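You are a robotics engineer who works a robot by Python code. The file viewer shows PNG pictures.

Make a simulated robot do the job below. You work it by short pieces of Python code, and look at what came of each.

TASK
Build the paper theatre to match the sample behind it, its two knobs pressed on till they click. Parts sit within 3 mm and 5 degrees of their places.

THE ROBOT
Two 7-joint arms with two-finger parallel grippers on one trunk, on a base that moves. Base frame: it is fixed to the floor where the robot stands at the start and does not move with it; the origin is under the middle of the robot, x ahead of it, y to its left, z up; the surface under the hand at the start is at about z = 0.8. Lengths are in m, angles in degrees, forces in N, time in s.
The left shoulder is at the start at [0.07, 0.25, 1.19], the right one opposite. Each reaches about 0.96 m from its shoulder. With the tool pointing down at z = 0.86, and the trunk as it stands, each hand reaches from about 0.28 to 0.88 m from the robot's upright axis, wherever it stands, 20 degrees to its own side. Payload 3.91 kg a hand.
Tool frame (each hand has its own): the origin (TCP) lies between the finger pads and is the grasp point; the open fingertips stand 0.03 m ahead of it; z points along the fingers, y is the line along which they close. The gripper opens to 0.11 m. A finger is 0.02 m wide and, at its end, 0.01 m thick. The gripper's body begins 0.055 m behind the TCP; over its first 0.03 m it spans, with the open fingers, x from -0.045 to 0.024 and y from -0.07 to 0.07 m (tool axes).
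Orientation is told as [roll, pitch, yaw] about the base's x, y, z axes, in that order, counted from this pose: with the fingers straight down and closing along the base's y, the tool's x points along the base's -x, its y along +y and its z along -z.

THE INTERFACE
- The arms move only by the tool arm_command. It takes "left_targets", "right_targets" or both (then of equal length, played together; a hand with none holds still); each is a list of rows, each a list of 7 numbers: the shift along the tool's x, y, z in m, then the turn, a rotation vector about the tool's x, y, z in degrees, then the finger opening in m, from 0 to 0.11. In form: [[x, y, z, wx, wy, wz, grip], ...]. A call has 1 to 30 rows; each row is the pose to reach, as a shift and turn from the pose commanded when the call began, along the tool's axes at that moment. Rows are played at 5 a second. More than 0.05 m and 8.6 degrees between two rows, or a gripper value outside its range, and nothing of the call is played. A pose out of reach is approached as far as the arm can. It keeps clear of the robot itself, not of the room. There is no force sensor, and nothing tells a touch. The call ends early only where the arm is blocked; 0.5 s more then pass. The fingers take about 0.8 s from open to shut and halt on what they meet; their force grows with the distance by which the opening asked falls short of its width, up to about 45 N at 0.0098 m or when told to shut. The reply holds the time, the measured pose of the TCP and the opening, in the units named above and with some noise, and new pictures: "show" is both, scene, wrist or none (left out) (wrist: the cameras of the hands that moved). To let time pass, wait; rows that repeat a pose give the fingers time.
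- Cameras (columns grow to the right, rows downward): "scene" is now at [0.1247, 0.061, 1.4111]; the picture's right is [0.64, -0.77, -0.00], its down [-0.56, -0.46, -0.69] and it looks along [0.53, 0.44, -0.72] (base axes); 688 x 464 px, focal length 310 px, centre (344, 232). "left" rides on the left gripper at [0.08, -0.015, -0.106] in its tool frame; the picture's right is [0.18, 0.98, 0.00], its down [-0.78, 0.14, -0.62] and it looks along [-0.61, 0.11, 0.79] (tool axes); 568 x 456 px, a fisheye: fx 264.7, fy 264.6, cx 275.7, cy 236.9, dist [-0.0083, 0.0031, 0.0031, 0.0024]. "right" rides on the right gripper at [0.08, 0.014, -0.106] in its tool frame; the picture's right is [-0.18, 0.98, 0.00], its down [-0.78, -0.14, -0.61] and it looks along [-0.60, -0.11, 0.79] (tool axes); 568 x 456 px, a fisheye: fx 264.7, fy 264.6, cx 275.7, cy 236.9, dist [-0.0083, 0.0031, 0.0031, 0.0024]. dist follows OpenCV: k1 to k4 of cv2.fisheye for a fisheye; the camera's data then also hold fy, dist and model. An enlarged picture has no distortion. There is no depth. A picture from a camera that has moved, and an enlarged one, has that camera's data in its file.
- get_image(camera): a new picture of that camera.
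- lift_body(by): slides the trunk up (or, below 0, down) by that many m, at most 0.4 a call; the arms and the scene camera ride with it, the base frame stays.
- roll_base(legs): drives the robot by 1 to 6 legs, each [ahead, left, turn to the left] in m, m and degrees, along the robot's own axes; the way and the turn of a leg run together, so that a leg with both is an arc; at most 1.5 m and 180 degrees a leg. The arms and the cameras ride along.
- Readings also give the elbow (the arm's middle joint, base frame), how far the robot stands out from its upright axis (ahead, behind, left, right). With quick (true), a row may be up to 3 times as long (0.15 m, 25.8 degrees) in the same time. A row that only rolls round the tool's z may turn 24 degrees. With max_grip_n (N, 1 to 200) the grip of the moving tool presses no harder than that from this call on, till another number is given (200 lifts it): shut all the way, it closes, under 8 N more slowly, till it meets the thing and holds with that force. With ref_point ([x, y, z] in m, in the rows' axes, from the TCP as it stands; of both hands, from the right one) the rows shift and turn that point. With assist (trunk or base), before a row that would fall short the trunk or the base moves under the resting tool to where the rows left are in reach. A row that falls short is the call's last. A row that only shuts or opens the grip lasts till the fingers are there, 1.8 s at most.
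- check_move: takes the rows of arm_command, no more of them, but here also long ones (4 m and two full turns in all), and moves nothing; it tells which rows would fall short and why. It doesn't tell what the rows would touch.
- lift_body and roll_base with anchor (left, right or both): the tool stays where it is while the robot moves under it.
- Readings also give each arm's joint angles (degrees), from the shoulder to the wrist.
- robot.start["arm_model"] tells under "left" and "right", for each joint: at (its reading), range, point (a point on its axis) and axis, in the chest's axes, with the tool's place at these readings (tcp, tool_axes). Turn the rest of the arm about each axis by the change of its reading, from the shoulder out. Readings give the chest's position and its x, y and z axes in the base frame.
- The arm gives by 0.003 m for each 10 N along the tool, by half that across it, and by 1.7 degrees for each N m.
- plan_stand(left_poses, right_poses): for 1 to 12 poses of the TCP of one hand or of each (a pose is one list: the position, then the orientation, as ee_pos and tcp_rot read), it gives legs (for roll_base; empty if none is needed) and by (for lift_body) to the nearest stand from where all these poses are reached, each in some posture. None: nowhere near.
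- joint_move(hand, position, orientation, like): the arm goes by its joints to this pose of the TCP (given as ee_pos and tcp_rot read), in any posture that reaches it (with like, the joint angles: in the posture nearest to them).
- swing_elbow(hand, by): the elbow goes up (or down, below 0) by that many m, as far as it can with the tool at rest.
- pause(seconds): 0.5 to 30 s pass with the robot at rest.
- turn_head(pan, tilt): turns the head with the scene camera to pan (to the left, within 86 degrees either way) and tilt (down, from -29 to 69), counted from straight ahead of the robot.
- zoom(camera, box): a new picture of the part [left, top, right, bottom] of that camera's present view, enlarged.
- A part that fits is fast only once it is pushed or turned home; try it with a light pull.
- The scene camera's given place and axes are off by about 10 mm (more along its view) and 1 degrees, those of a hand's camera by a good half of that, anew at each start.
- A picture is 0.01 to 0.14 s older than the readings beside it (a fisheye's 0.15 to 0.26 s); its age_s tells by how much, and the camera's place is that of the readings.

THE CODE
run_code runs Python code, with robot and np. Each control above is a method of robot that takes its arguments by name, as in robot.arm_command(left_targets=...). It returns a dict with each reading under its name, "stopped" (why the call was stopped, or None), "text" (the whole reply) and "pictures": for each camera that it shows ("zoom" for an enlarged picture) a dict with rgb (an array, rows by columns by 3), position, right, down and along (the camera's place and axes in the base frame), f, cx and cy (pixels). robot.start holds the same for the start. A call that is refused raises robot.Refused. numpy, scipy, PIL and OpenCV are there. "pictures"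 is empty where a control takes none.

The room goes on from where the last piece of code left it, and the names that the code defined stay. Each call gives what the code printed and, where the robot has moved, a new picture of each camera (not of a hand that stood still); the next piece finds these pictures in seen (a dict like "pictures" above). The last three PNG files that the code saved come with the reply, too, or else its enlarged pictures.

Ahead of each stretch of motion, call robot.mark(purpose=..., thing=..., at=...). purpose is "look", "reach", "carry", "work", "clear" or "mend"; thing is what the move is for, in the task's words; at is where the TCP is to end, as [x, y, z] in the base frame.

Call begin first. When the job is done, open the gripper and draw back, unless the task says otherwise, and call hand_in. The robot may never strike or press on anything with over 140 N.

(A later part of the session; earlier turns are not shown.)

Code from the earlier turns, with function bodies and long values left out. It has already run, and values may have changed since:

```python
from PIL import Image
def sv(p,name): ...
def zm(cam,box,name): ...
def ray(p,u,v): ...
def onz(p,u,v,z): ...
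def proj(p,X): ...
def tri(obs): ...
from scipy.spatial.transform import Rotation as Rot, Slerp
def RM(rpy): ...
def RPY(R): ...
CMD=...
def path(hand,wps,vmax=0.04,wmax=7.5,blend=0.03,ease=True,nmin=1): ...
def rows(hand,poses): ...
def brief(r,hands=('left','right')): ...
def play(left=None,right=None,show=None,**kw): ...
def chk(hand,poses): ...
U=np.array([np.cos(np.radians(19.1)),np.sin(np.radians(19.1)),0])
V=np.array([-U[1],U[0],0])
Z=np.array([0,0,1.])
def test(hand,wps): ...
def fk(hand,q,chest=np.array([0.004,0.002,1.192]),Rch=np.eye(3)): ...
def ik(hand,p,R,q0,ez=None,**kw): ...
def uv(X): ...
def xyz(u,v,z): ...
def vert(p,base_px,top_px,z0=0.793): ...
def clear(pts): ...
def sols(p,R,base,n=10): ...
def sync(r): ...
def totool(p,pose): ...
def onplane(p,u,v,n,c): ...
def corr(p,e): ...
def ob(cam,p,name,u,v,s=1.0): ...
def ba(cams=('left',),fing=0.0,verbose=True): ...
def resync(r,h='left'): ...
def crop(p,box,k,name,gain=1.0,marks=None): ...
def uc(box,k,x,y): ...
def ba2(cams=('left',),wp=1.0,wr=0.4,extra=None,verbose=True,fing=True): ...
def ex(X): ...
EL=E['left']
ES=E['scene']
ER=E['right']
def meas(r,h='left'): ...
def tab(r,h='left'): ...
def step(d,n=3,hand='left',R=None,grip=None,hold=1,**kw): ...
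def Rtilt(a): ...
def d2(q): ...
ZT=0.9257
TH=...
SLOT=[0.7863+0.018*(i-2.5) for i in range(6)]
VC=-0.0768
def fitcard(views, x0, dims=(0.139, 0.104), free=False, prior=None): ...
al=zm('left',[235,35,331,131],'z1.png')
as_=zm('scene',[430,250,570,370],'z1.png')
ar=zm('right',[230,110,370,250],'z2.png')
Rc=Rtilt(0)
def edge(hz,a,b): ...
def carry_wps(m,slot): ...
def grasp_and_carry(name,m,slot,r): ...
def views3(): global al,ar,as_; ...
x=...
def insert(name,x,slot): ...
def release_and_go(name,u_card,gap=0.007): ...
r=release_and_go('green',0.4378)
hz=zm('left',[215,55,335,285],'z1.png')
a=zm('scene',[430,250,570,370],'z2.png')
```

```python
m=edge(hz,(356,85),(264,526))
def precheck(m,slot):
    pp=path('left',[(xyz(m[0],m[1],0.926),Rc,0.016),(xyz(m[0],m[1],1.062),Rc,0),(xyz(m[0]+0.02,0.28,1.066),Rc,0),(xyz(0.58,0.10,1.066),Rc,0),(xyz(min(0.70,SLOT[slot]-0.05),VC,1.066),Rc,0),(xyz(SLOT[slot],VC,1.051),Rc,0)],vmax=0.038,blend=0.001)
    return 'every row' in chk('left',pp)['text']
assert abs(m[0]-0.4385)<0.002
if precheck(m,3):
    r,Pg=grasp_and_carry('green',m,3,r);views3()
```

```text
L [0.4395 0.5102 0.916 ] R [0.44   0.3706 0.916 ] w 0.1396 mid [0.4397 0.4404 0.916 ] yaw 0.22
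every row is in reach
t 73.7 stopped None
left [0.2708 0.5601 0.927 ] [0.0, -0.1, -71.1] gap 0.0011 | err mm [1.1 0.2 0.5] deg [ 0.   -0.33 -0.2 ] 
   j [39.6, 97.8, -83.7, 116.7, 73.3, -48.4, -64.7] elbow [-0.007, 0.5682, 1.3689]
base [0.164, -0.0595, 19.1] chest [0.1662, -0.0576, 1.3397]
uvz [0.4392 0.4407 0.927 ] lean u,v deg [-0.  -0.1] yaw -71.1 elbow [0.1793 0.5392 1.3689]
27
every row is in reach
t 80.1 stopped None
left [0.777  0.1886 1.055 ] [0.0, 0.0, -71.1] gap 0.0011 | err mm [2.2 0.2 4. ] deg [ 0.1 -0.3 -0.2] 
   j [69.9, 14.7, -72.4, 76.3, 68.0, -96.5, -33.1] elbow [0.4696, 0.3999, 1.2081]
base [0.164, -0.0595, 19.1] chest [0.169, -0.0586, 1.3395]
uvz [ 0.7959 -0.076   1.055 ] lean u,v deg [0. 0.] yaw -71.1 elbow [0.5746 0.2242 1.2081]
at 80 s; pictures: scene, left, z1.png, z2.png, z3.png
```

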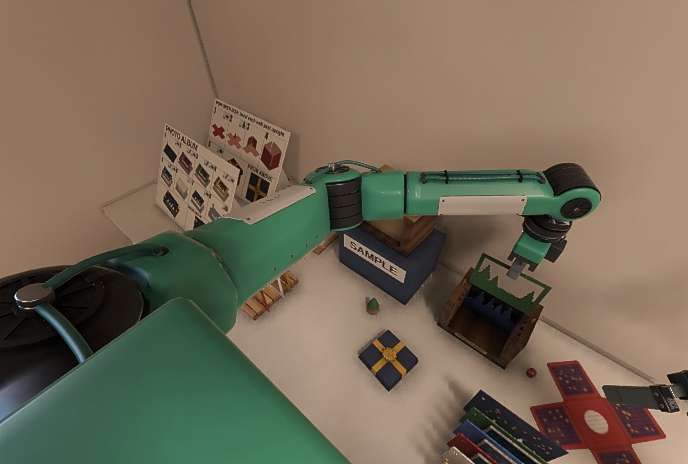

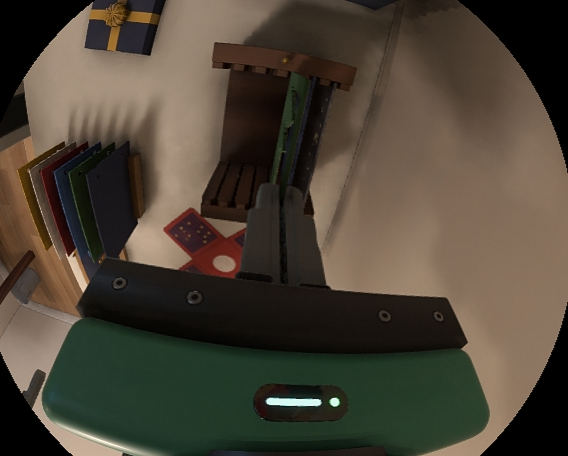

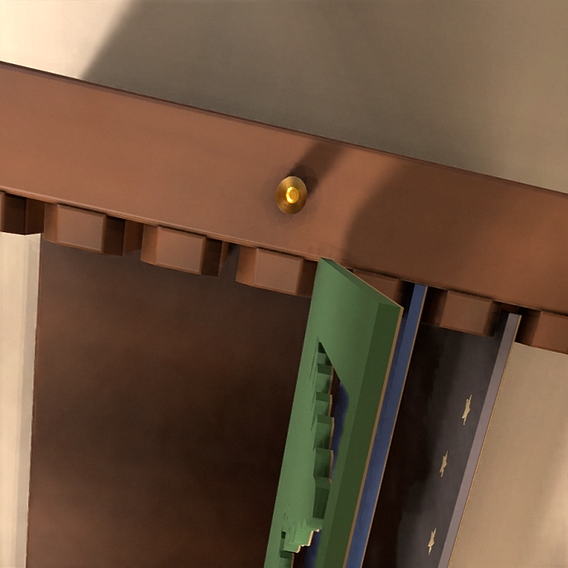

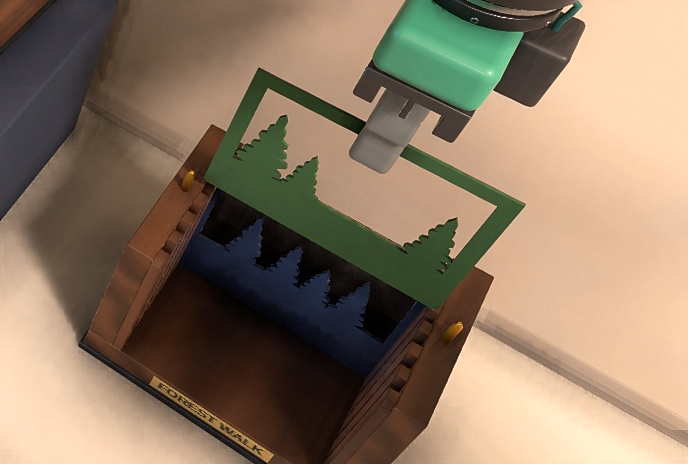

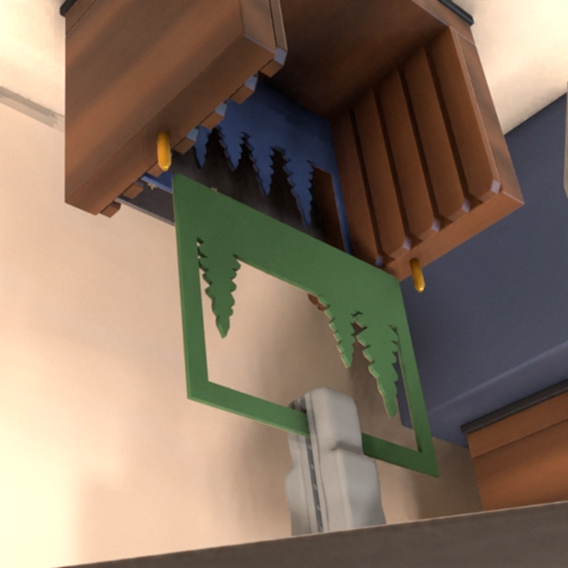

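```python
TH['pinLb']=xyz(0.7863,0.0027,ZT)
TS=dict(BLt=(212,124),FLt=(128,245),BRt=(493,277),FRt=(427,424));TR=dict(BRt=(65,202),FLt=(524,204),FRt=(245,37))
x=fitcard([(as_,ES,TS,{(1,1,-1):(258,70),(-1,1,-1):(523,207),(1,0.02,-1):(205,178),(-1,0.02,-1):(437,309)}),
 (ar,ER,TR,{(-1,0.02,-1):(175,177),(-1,1,-1):(193,399),(1,1,-1):(438,476),(1,0.02,-1):(399,281)}),
 (al,EL,dict(pinLb=(292,195)),{(1,1,-1):(379,304),(1,1,1):(404,308),(1,0.02,-1):(321,257)})],[0.7959,-0.076,0.938],dims=(0.140,0.105))
```

```text
bottom mid [794.2 -74.9 935.9] rot u,v,z [-0.12 -0.02  0.1 ] w,h [140. 105.] rms 0.89
(1, 0, 0) [794.1  -4.9 935.8]
(-1, 0, 0) [ 794.4 -144.9  936.1]
(1, 1, 0) [ 794.1   -4.7 1040.8]
(-1, 1, 0) [ 794.3 -144.7 1041.1]
  cam [-1.08 -0.22 -3.17  0.03  0.02  0.02]
  cam [ 0.07 -3.04 -0.15 -0.03  0.23  0.11]
  cam [ 0.37  0.12 -1.4  -0.2  -0.18 -0.15]
at 80 s; pictures: none, as the robot has not moved
```

```python
r=insert('green',x,3)
```

```text
t 82.7 stopped None
left [0.7772 0.1871 0.9393] [0.1, -0.1, -71.1] gap 0.0011 | err mm [0.8 0.2 6.2] deg [ 0.04 -0.43 -0.13] 
   j [62.7, 12.2, -76.6, 67.8, 62.6, -86.0, -37.1] elbow [0.4587, 0.3798, 1.1662]
base [0.164, -0.0595, 19.1] chest [0.1671, -0.0584, 1.3416]
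uvz [ 0.7956 -0.0775  0.9393] lean u,v deg [ 0.1 -0.1] yaw -71.1 elbow [0.5577 0.2088 1.1662]
at 83 s; pictures: scene, left, z1.png, z2.png
```

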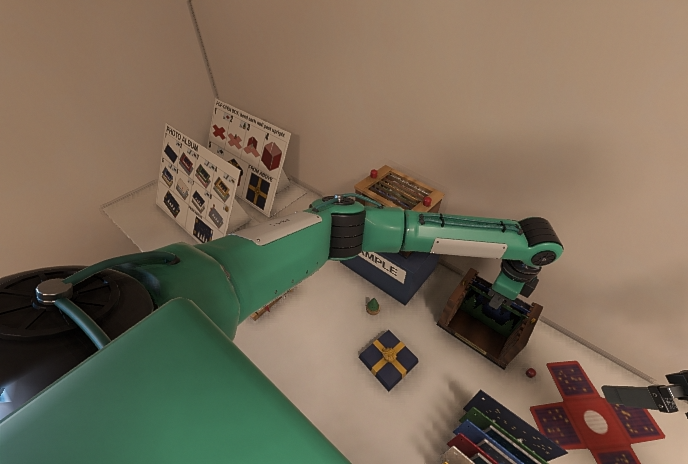

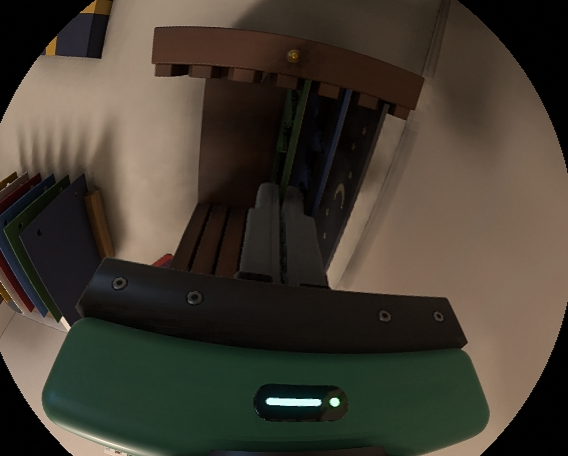

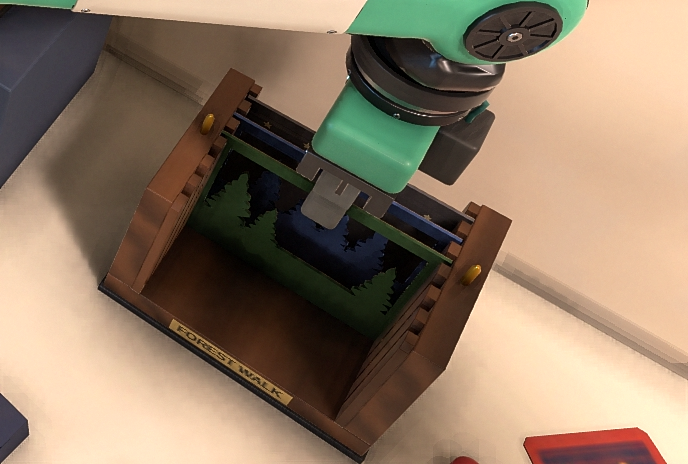

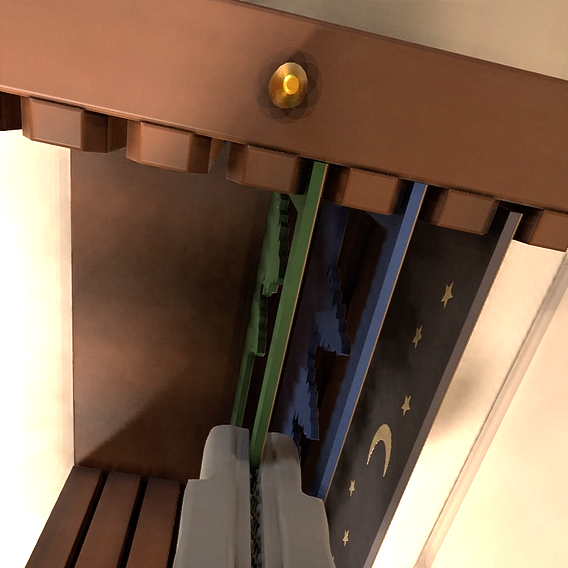

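```python
r=release_and_go('yellow',0.5458)
hz=zm('left',[215,55,335,285],'z1.png')
a=zm('scene',[430,250,570,370],'z2.png');Image.fromarray(np.clip(a['rgb']*1.6,0,255).astype(np.uint8)).save('z2.png')
```

```text
t 84.2 stopped None
left [0.7763 0.1877 0.9814] [0.0, 0.0, -71.2] gap 0.0063 | err mm [0.6 1.  3.3] deg [ 0.1  -0.3  -0.23] 
   j [65.1, 13.5, -74.8, 71.9, 64.2, -90.3, -35.4] elbow [0.4615, 0.391, 1.1757]
base [0.164, -0.0595, 19.1] chest [0.1679, -0.0593, 1.3412]
19
every row is in reach
t 89.0 stopped None
left [0.3719 0.5924 0.9652] [0.1, -0.2, -70.9] gap 0.0155 | err mm [ 1.7 -2.   3.2] deg [-0.06 -0.46  0.  ] 
   j [42.0, 88.5, -70.5, 107.8, 79.5, -63.0, -68.8] elbow [0.0353, 0.5846, 1.3254]
base [0.164, -0.0595, 19.1] chest [0.1661, -0.0564, 1.3418]
uvz [0.5453 0.4381 0.9652] lean u,v deg [ 0.1 -0.2] yaw -70.9 elbow [0.2246 0.5409 1.3254]
at 89 s; pictures: scene, left, z1.png, z2.png
```

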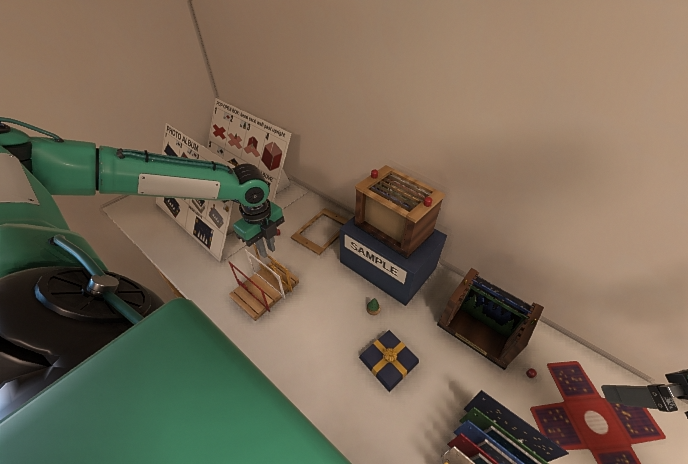

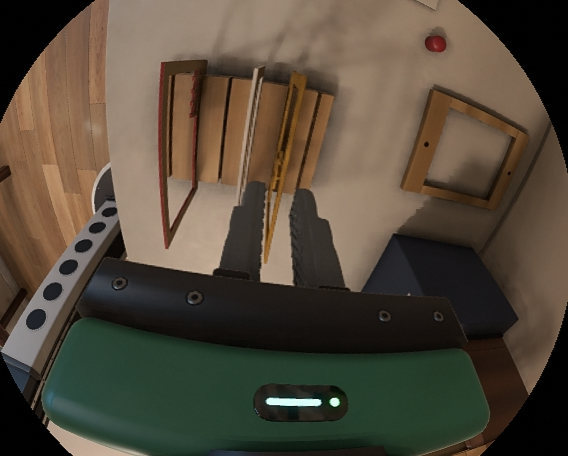

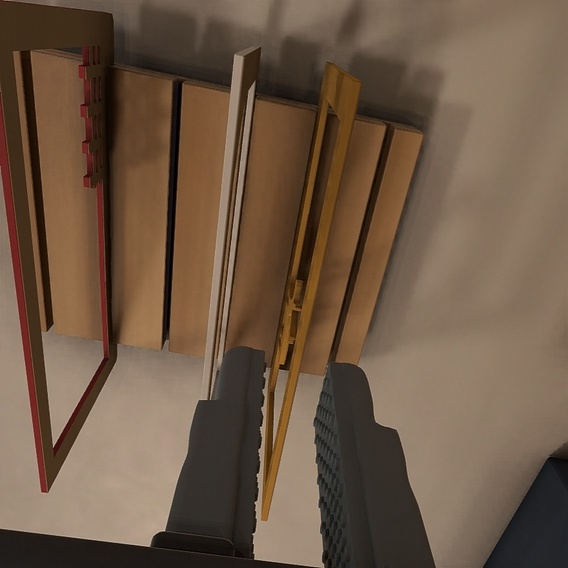

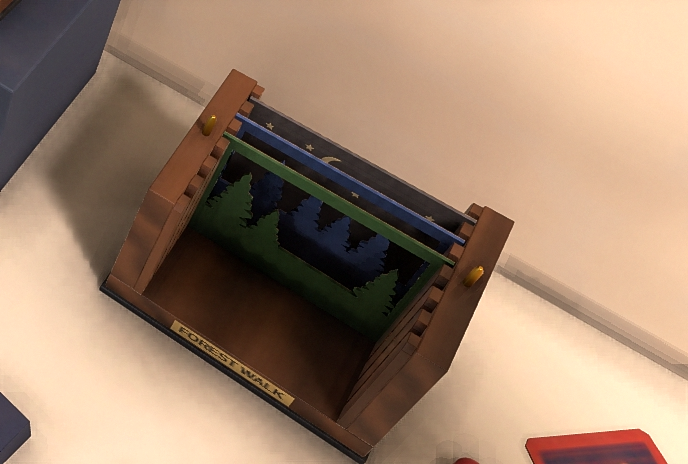

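```python
fr5=zm('left',[385,25,545,220],'fr5.png')
m=edge(hz,(356,82),(265,520))
assert abs(m[0]-0.546)<0.002
if precheck(m,2):
    r,Pg=grasp_and_carry('yellow',m,2,r);views3()
```

```text
L [0.5463 0.5091 0.916 ] R [0.5474 0.3697 0.916 ] w 0.1394 mid [0.5469 0.4394 0.916 ] yaw 0.46
every row is in reach
t 90.9 stopped None
left [0.3716 0.5944 0.9236] [0.0, -0.2, -71.0] gap 0.001 | err mm [ 1.4 -1.3  0.8] deg [-0.09 -0.37 -0.1 ] 
   j [39.4, 85.3, -72.0, 104.2, 77.2, -59.3, -68.7] elbow [0.0504, 0.5887, 1.3073]
base [0.164, -0.0595, 19.1] chest [0.1662, -0.0563, 1.3417]
uvz [0.5456 0.4401 0.9236] lean u,v deg [-0.  -0.2] yaw -71.0 elbow [0.2403 0.5398 1.3073]
26
every row is in reach
t 96.9 stopped None
left [0.7584 0.1823 1.0537] [0.0, -0.1, -70.9] gap 0.001 | err mm [ 0.7 -0.6  2.7] deg [ 0.01 -0.33  0.  ] 
   j [68.9, 16.0, -72.2, 80.4, 67.7, -97.2, -30.5] elbow [0.4637, 0.4074, 1.2036]
base [0.164, -0.0595, 19.1] chest [0.1688, -0.0597, 1.3379]
uvz [ 0.7763 -0.0759  1.0537] lean u,v deg [ 0.  -0.1] yaw -70.9 elbow [0.5715 0.2332 1.2036]
at 97 s; pictures: scene, left, z1.png, z2.png, z3.png
```

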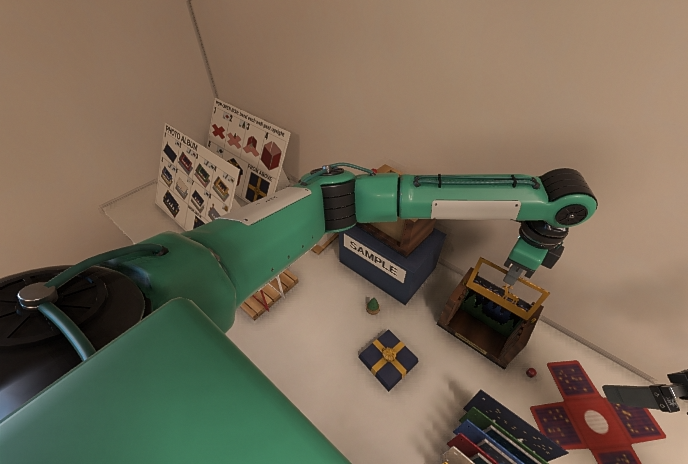

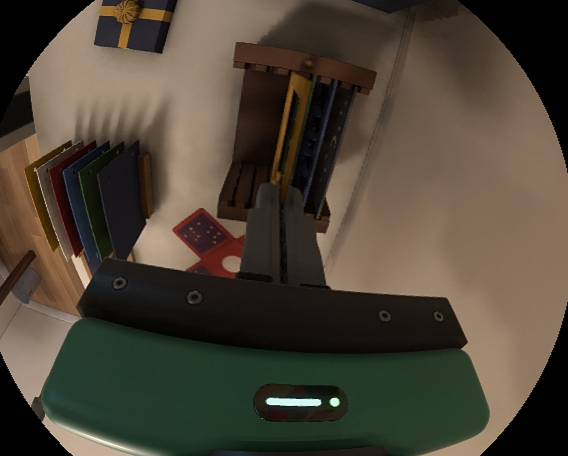

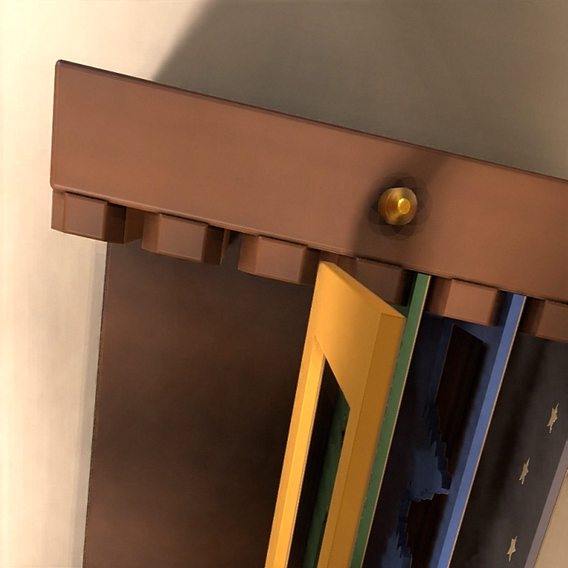

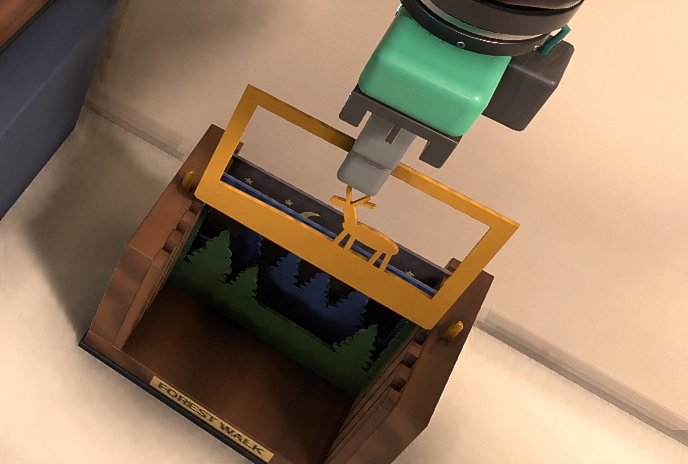

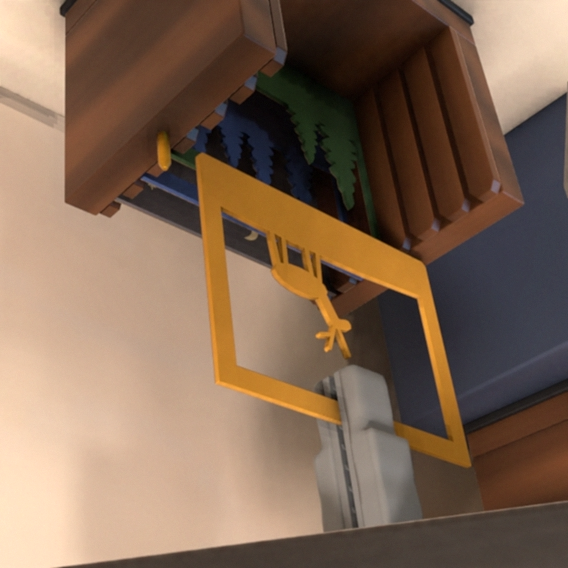

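```python
x=fitcard([(as_,ES,TS,{(1,1,-1):(248,86),(-1,1,-1):(519,226),(1,0.02,-1):(195,194),(-1,0.02,-1):(431,329)}),
 (ar,ER,TR,{(-1,0.02,-1):(200,155),(-1,1,-1):(220,382),(1,1,-1):(471,466),(1,0.02,-1):(426,265)}),
 (al,EL,dict(pinLb=(396,206),FLt=(56,60),FLi=(50,186)),{(1,1,-1):(381,313),(1,1,1):(406,317),(1,0.02,-1):(320,261)})],[0.7763,-0.076,0.938],dims=(0.140,0.105))
if np.hypot(x[0]-SLOT[2]*1000,x[1]-VC*1000)<2.5:
    x[2]-=1.5
    r=insert('yellow',x,2)
```

```text
bottom mid [776.3 -76.6 938. ] rot u,v,z [-0.2   0.17  0.47] w,h [140. 105.] rms 1.0
(1, 0, 0) [775.8  -6.6 937.7]
(-1, 0, 0) [ 776.9 -146.5  938.2]
(1, 1, 0) [ 776.1   -6.2 1042.8]
(-1, 1, 0) [ 777.2 -146.2 1043.3]
  cam [-0.71  0.63 -2.89  0.08  0.02  0.03]
  cam [ 0.28 -1.48 -0.86 -0.12  0.15  0.02]
  cam [-0.76 -0.88  2.32 -0.16 -0.43 -0.24]
t 99.6 stopped None
left [0.7604 0.1832 0.9349] [0.0, -0.2, -71.0] gap 0.001 | err mm [1.7 0.3 2.4] deg [-0.09 -0.37  0.23] 
   j [61.6, 14.1, -76.7, 72.5, 62.0, -86.6, -34.4] elbow [0.4472, 0.389, 1.1576]
base [0.164, -0.0595, 19.1] chest [0.1691, -0.0585, 1.3397]
uvz [ 0.7785 -0.0757  0.9349] lean u,v deg [-0.  -0.2] yaw -71.0 elbow [0.5499 0.2213 1.1576]
at 100 s; pictures: scene, left, z1.png, z2.png
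```

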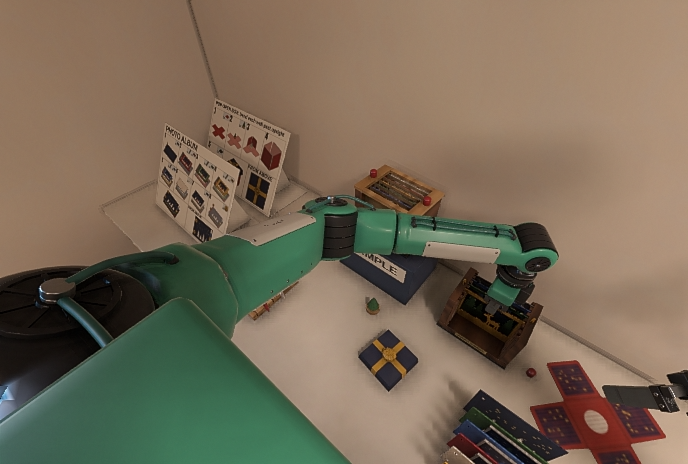

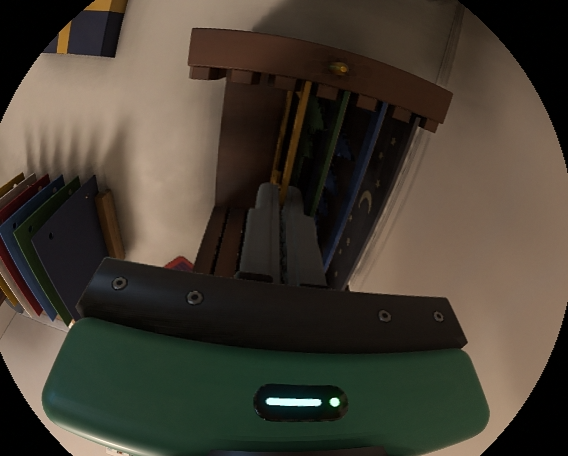

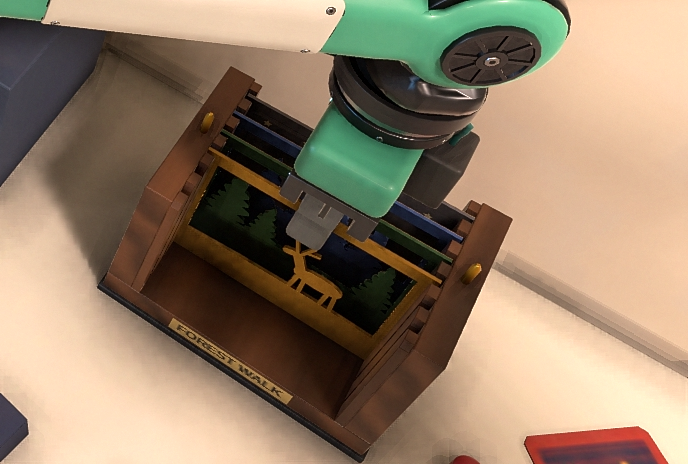

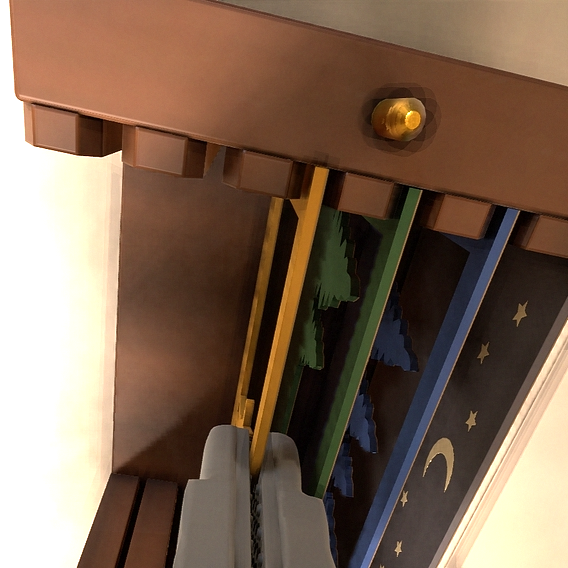

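```python
r=release_and_go('red',0.4652)
hz=zm('left',[215,55,335,285],'z1.png')
a=zm('scene',[430,250,570,370],'z2.png');Image.fromarray(np.clip(a['rgb']*1.6,0,255).astype(np.uint8)).save('z2.png')
```

```text
t 101.1 stopped None
left [0.7598 0.1825 0.9799] [0.0, 0.0, -71.0] gap 0.0062 | err mm [ 1.9 -0.2  2.4] deg [ 0.1  -0.3   0.23] 
   j [64.1, 15.1, -74.9, 76.2, 63.8, -90.9, -32.8] elbow [0.4568, 0.3952, 1.174]
base [0.164, -0.0595, 19.1] chest [0.1692, -0.0582, 1.3396]
19
every row is in reach
t 105.7 stopped None
left [0.2963 0.5688 0.9609] [0.2, -0.1, -71.1] gap 0.0159 | err mm [ 2.3  0.8 -1.1] deg [ 0.07 -0.52 -0.2 ] 
   j [38.6, 98.4, -76.2, 116.9, 77.7, -53.7, -66.8] elbow [-0.0056, 0.5689, 1.3738]
base [0.164, -0.0595, 19.1] chest [0.166, -0.0575, 1.3389]
uvz [0.4661 0.4405 0.9609] lean u,v deg [ 0.2 -0.1] yaw -71.1 elbow [0.1809 0.5394 1.3738]
at 106 s; pictures: scene, left, z1.png, z2.png
```

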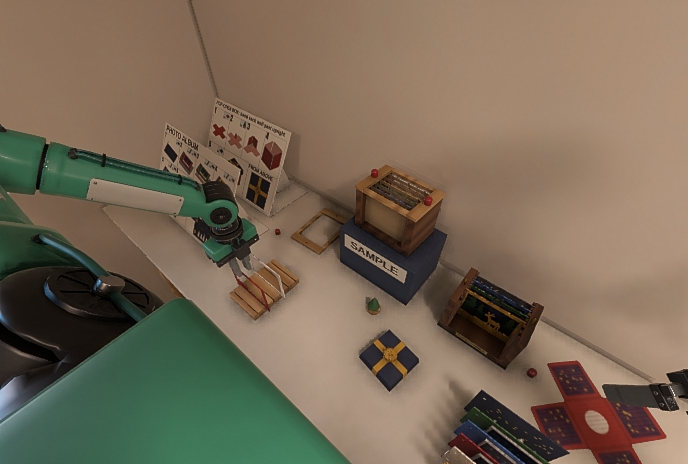

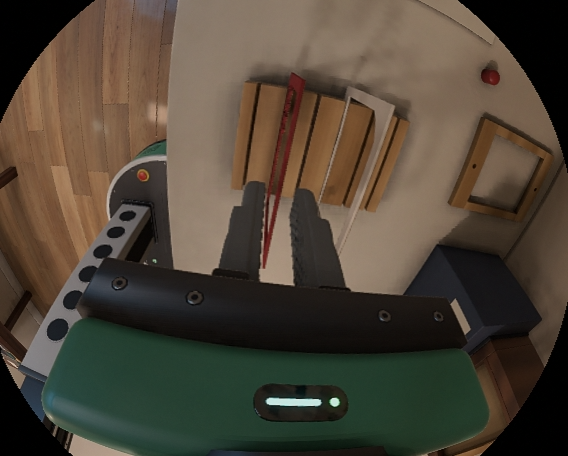

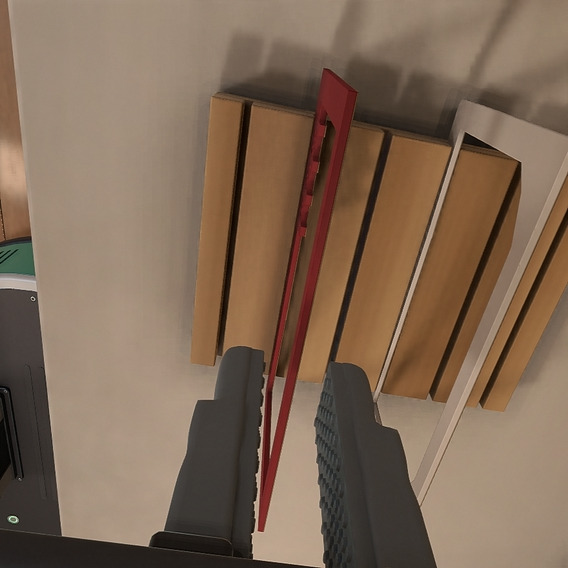

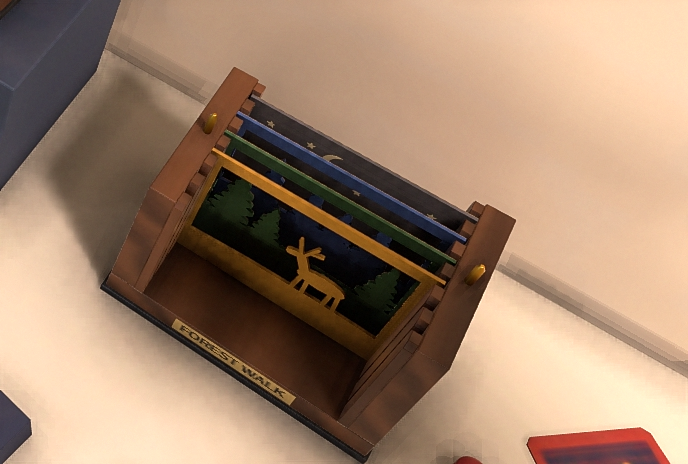

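```python
m=edge(hz,(353,92),(261,531))
assert abs(m[0]-0.4657)<0.003
if precheck(m,1):
    r,Pg=grasp_and_carry('red',m,1,r);views3()
```

```text
L [0.4667 0.5098 0.916 ] R [0.4671 0.3698 0.916 ] w 0.14 mid [0.4669 0.4398 0.916 ] yaw 0.14
every row is in reach
t 107.6 stopped None
left [0.2947 0.5677 0.9277] [0.1, -0.1, -71.1] gap 0.0012 | err mm [0.8 0.5 0.6] deg [ 0.04 -0.43 -0.2 ] 
   j [36.6, 95.2, -77.8, 114.3, 74.8, -50.8, -65.3] elbow [0.0075, 0.575, 1.3566]
base [0.164, -0.0595, 19.1] chest [0.1661, -0.0575, 1.3389]
uvz [0.4642 0.44   0.9277] lean u,v deg [ 0.1 -0.1] yaw -71.1 elbow [0.1952 0.5409 1.3566]
26
every row is in reach
t 113.9 stopped None
left [0.7402 0.1757 1.0531] [0.1, -0.1, -71.1] gap 0.0012 | err mm [-0.6 -0.8  2.1] deg [ 0.04 -0.43 -0.2 ] 
   j [67.7, 17.0, -71.5, 84.9, 67.3, -98.6, -27.7] elbow [0.4571, 0.4122, 1.1971]
base [0.164, -0.0595, 19.1] chest [0.1688, -0.058, 1.3377]
uvz [ 0.7569 -0.0762  1.0531] lean u,v deg [ 0.1 -0.1] yaw -71.1 elbow [0.5668 0.2399 1.1971]
at 114 s; pictures: scene, left, z1.png, z2.png, z3.png
```

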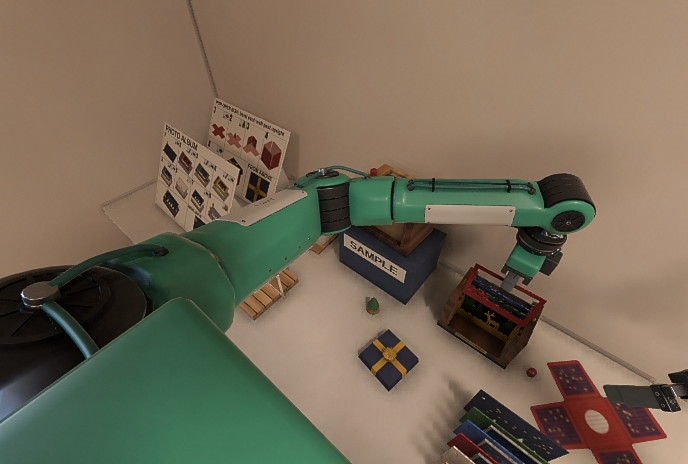

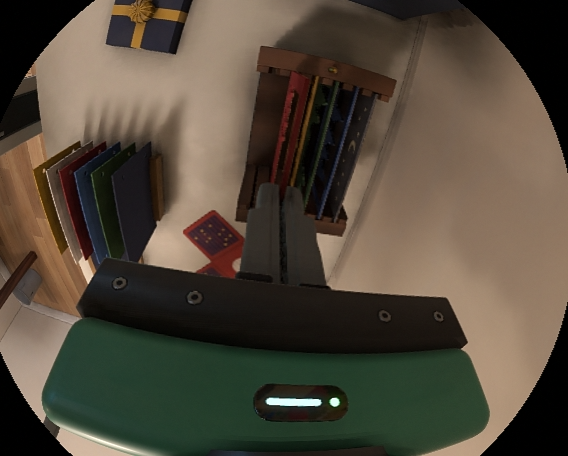

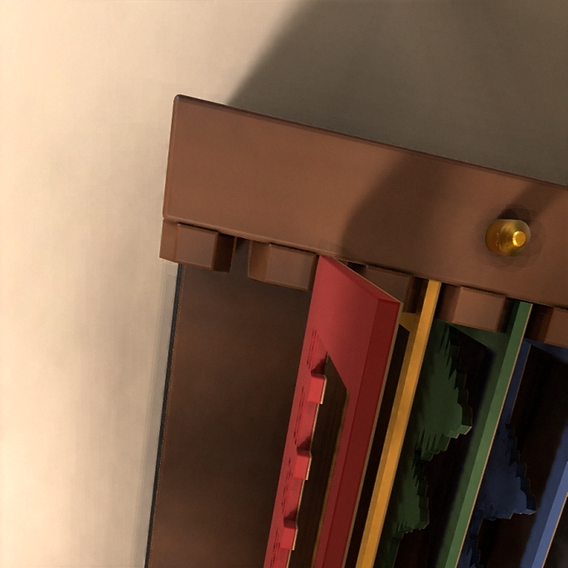

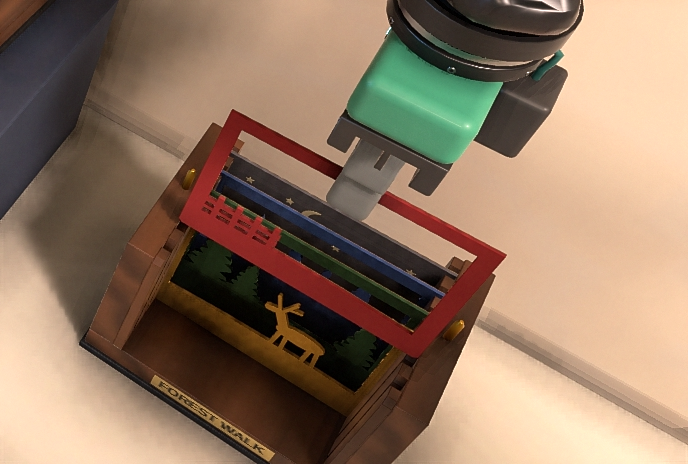

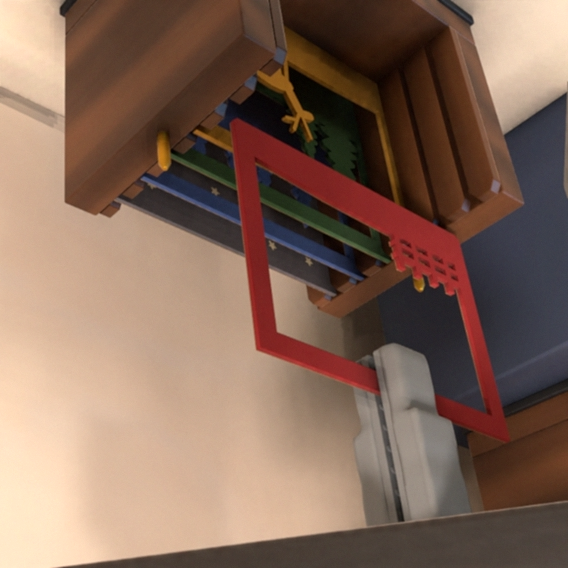

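```python
TS2=dict(BLt=(213,123),FLt=(129,243),FRt=(428,424))
x=fitcard([(as_,ES,TS2,{(1,1,-1):(231,110),(-1,1,-1):(505,257),(1,0.02,-1):(180,217),(-1,0.02,-1):(417,358)}),
 (ar,ER,TR,{(-1,0.02,-1):(234,121),(-1,1,-1):(261,348),(1,1,-1):(509,442),(1,0.02,-1):(457,238)}),
 (al,EL,dict(pinLb=(506,237),FLt=(176,95),FLi=(163,216)),{(1,1,-1):(377,299),(1,1,1):(402,303),(1,0.02,-1):(319,254)})],[0.7569,-0.076,0.934],dims=(0.140,0.105))
if np.hypot(x[0]-SLOT[1]*1000,x[1]-VC*1000)<3.8:
    x[2]-=1.5
    r=insert('red',x,1)
```

```text
bottom mid [755.8 -75.4 934.4] rot u,v,z [0.03 0.11 0.3 ] w,h [140. 105.] rms 1.06
(1, 0, 0) [755.5  -5.4 934.4]
(-1, 0, 0) [ 756.2 -145.4  934.4]
(1, 1, 0) [ 755.7   -5.5 1039.5]
(-1, 1, 0) [ 756.4 -145.5 1039.4]
  cam [-0.43  0.33 -2.22  0.01 -0.02 -0.03]
  cam [-0.06 -1.83 -1.14 -0.18  0.14  0.03]
  cam [ 0.76 -3.4   2.69  0.15 -0.38 -0.26]
t 116.6 stopped None
left [0.7437 0.1746 0.9402] [-0.1, -0.2, -71.0] gap 0.0012 | err mm [-0.8 -1.7  4.1] deg [-0.12 -0.27  0.11] 
   j [60.5, 15.0, -76.1, 76.1, 61.2, -88.1, -32.3] elbow [0.4427, 0.3935, 1.1522]
base [0.164, -0.0595, 19.1] chest [0.1668, -0.0596, 1.3411]
uvz [ 0.7599 -0.0784  0.9402] lean u,v deg [-0.1 -0.2] yaw -71.0 elbow [0.5471 0.227  1.1522]
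at 117 s; pictures: scene, left, z1.png, z2.png
```

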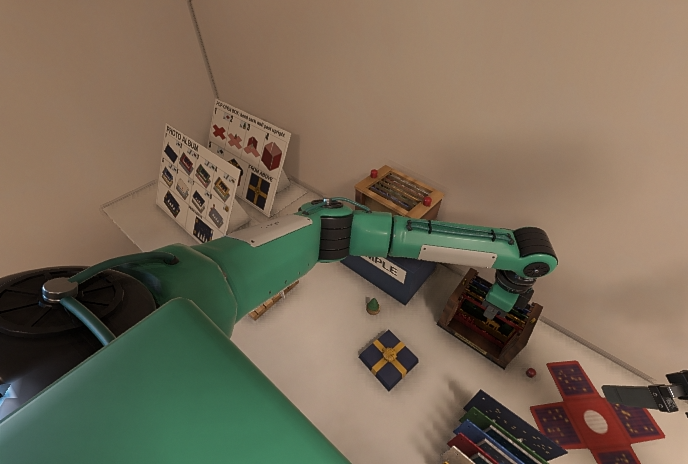

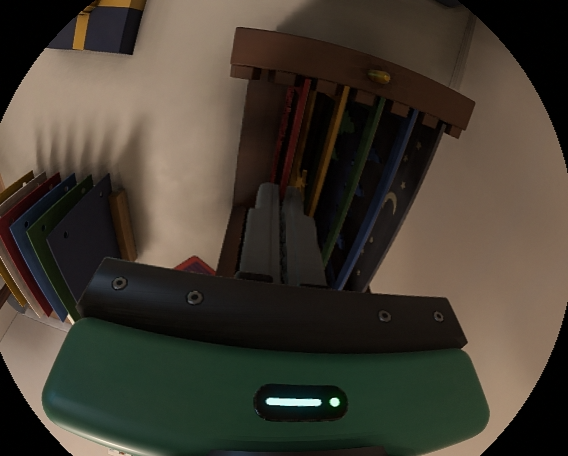

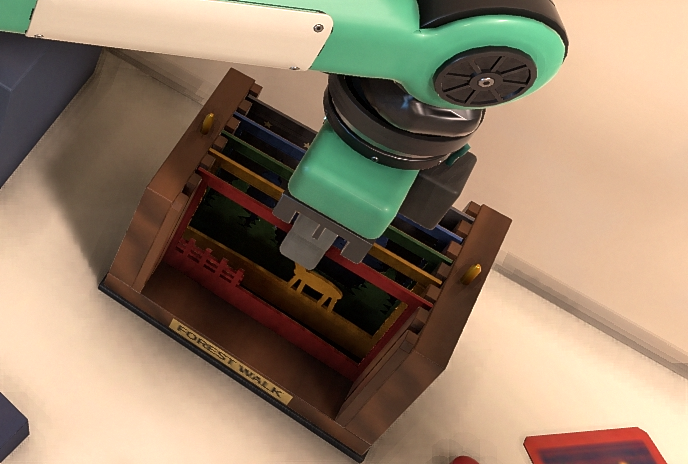

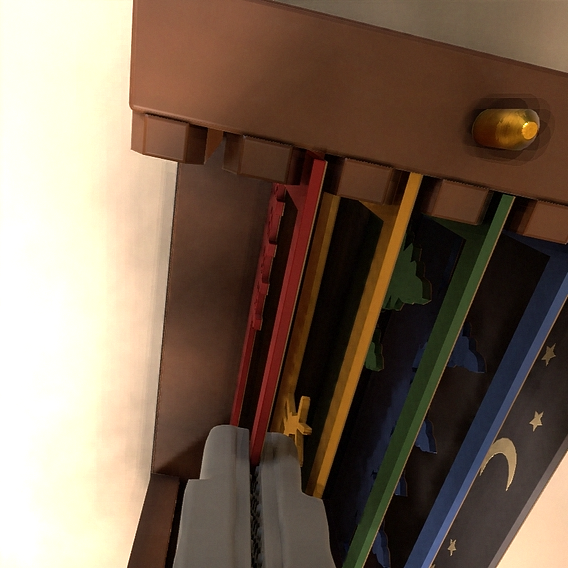

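```python
r=release_and_go('white',0.5192)
hz=zm('left',[215,55,335,285],'z1.png')
a=zm('scene',[430,250,570,370],'z2.png');Image.fromarray(np.clip(a['rgb']*1.6,0,255).astype(np.uint8)).save('z2.png')
```

```text
t 118.6 stopped None
left [0.7466 0.1762 0.9826] [-0.1, -0.1, -71.0] gap 0.0062 | err mm [2.8 0.1 1.5] deg [-0.03 -0.24  0.11] 
   j [63.0, 15.7, -74.2, 79.4, 63.1, -92.3, -30.9] elbow [0.4484, 0.4016, 1.1713]
base [0.164, -0.0595, 19.1] chest [0.1686, -0.0581, 1.3407]
18
every row is in reach
t 123.0 stopped None
left [0.3454 0.5858 0.9625] [-0.1, -0.2, -71.1] gap 0.0162 | err mm [0.3 0.1 0.5] deg [-0.12 -0.27 -0.2 ] 
   j [38.6, 91.8, -70.0, 110.9, 79.2, -60.2, -68.1] elbow [0.022, 0.5806, 1.3421]
base [0.164, -0.0595, 19.1] chest [0.1667, -0.0571, 1.3414]
uvz [0.5181 0.4405 0.9625] lean u,v deg [-0.1 -0.2] yaw -71.1 elbow [0.2108 0.5414 1.3421]
at 123 s; pictures: scene, left, z1.png, z2.png
```

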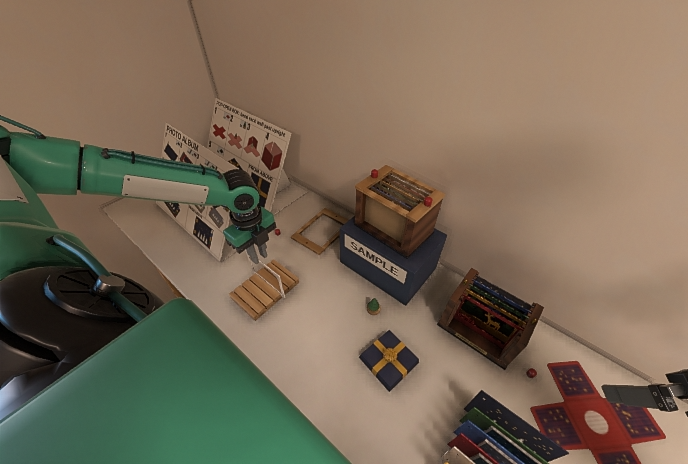

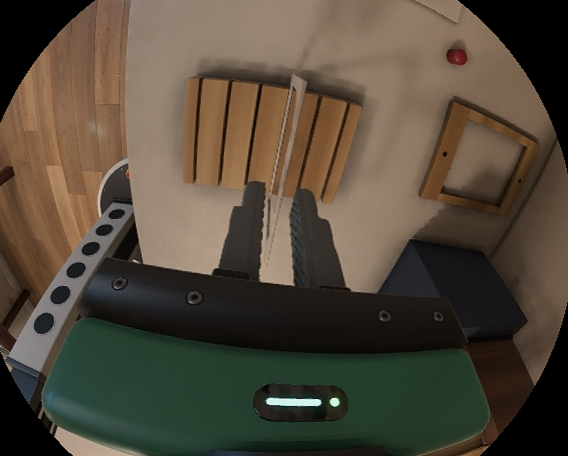

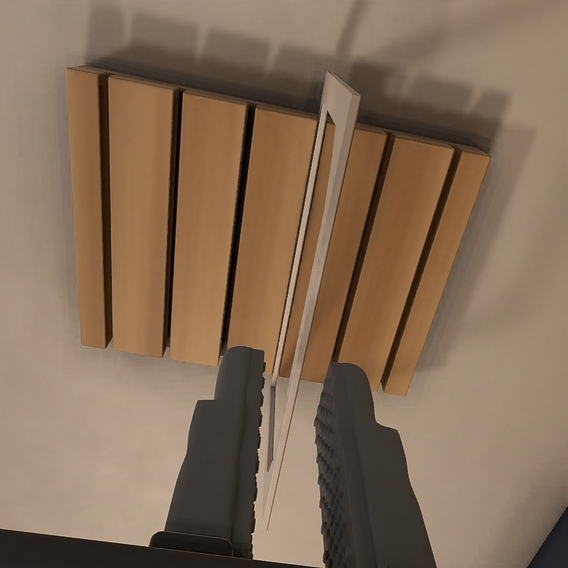

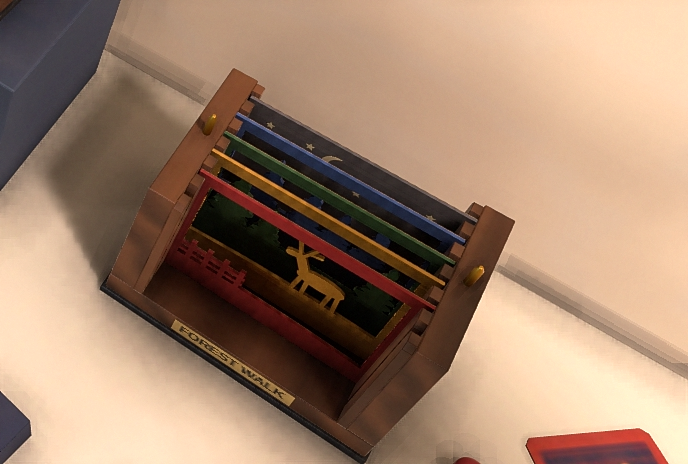

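```python
fs6=zm('scene',[265,195,365,265],'fs6.png')
m=edge(hz,(356,95),(265,530))
assert abs(m[0]-0.5197)<0.003
if precheck(m,0):
    r,Pg=grasp_and_carry('white',m,0,r);views3()
```

```text
L [0.5207 0.5067 0.916 ] R [0.5214 0.3668 0.916 ] w 0.1399 mid [0.521  0.4368 0.916 ] yaw 0.28
every row is in reach
t 124.8 stopped None
left [0.3503 0.5839 0.9257] [0.0, 0.2, -71.2] gap 0.0011 | err mm [2.3 1.2 0.2] deg [ 0.29 -0.24 -0.3 ] 
   j [36.4, 88.3, -71.4, 108.2, 75.8, -57.4, -66.5] elbow [0.0358, 0.5846, 1.3181]
base [0.164, -0.0595, 19.1] chest [0.1667, -0.0571, 1.3414]
uvz [0.5221 0.4371 0.9257] lean u,v deg [0.  0.2] yaw -71.2 elbow [0.2251 0.5407 1.3181]
25
every row is in reach
t 130.8 stopped None
left [0.724  0.1698 1.053 ] [0.3, 0.0, -71.0] gap 0.0011 | err mm [ 0.2 -1.   2. ] deg [ 0.2  -0.58 -0.1 ] 
   j [68.6, 18.5, -74.5, 88.4, 68.8, -97.1, -24.7] elbow [0.4512, 0.4215, 1.2045]
base [0.164, -0.0595, 19.1] chest [0.1685, -0.0597, 1.339]
uvz [ 0.7397 -0.0765  1.053 ] lean u,v deg [ 0.3 -0. ] yaw -71.0 elbow [0.5643 0.2507 1.2045]
at 131 s; pictures: scene, left, z1.png, z2.png, z3.png
```

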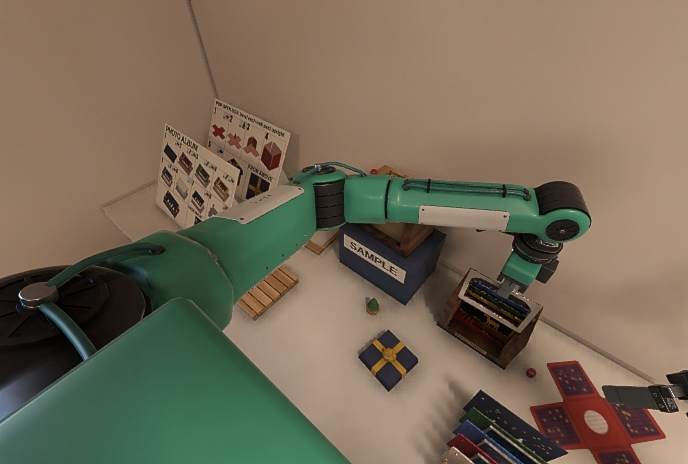

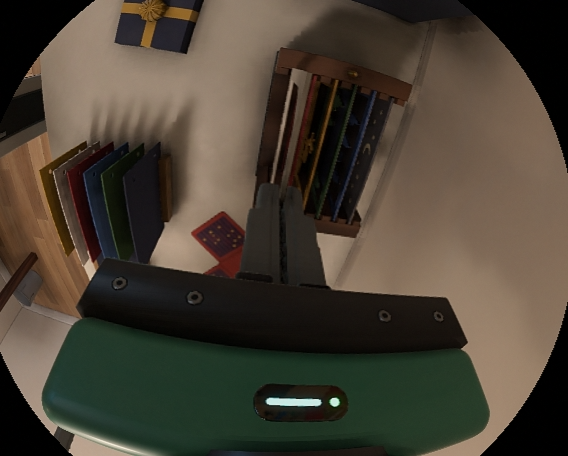

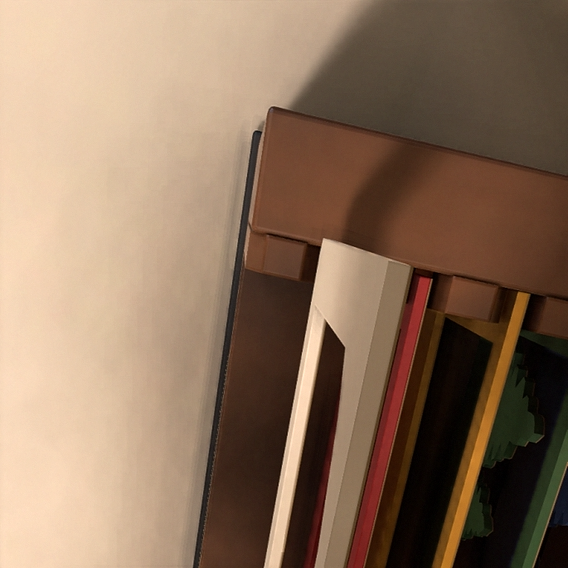

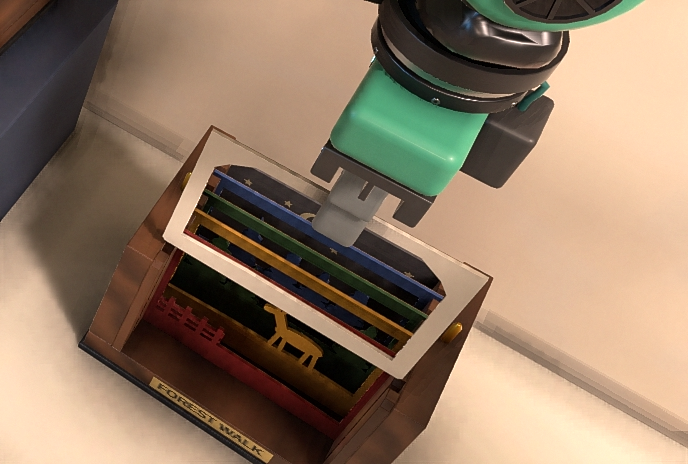

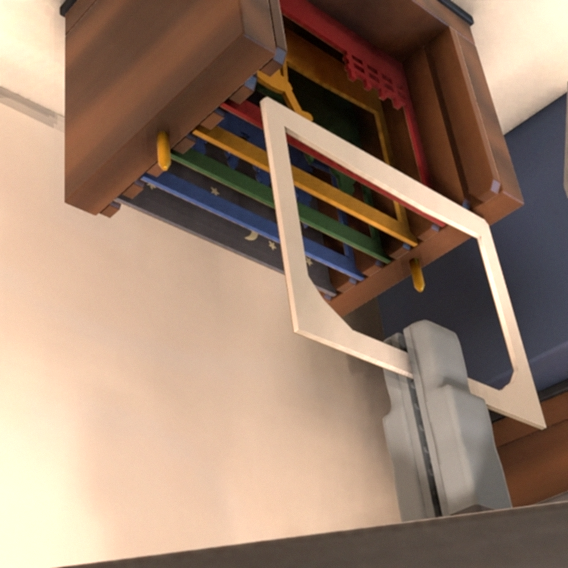

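```python
x=fitcard([(as_,ES,dict(BLt=(212,124),FLt=(128,245),FRt=(427,424),BRt=(493,277)),{(1,1,-1):(213,129),(-1,1,-1):(488,280),(1,0.02,-1):(163,237),(-1,0.02,-1):(401,379)}),
 (ar,ER,TR,{(-1,0.02,-1):(265,98),(-1,1,-1):(298,331),(1,1,-1):(546,428),(1,0.02,-1):(488,224)}),
 (al,EL,dict(FLt=(270,106),FLi=(251,227)),{(1,1,-1):(388,259),(1,1,1):(413,265),(1,0.02,-1):(323,238)})],[0.7397,-0.074,0.936],dims=(0.140,0.105))
```

```text
bottom mid [740.1 -74.3 934.5] rot u,v,z [-0.33 -0.04 -0.01] w,h [140. 105.] rms 0.92
(1, 0, 0) [740.1  -4.3 934.1]
(-1, 0, 0) [ 740.1 -144.3  934.9]
(1, 1, 0) [ 740.    -3.6 1039.1]
(-1, 1, 0) [ 740.  -143.7 1039.9]
  cam [-0.19  0.15 -2.44 -0.01 -0.03  0.01]
  cam [ 1.   -2.69 -0.31 -0.04  0.18  0.04]
  cam [ 0.14  0.26 -0.4  -0.11 -0.01 -0.18]
at 131 s; pictures: none, as the robot has not moved
```

```python
x[2]-=1.5;x[1]+=0.3
r=insert('white',x,0)
```

```text
t 133.4 stopped None
left [0.7268 0.1683 0.9376] [0.3, 0.1, -71.0] gap 0.0011 | err mm [ 1.  -0.2  1.6] deg [ 0.29 -0.55 -0.11] 
   j [61.4, 16.7, -79.4, 80.6, 62.4, -87.0, -28.3] elbow [0.4391, 0.404, 1.1569]
base [0.164, -0.0595, 19.1] chest [0.1685, -0.0586, 1.3385]
uvz [ 0.7419 -0.0788  0.9376] lean u,v deg [0.3 0.1] yaw -71.0 elbow [0.5471 0.2381 1.1569]
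at 133 s; pictures: scene, left, z1.png, z2.png
```

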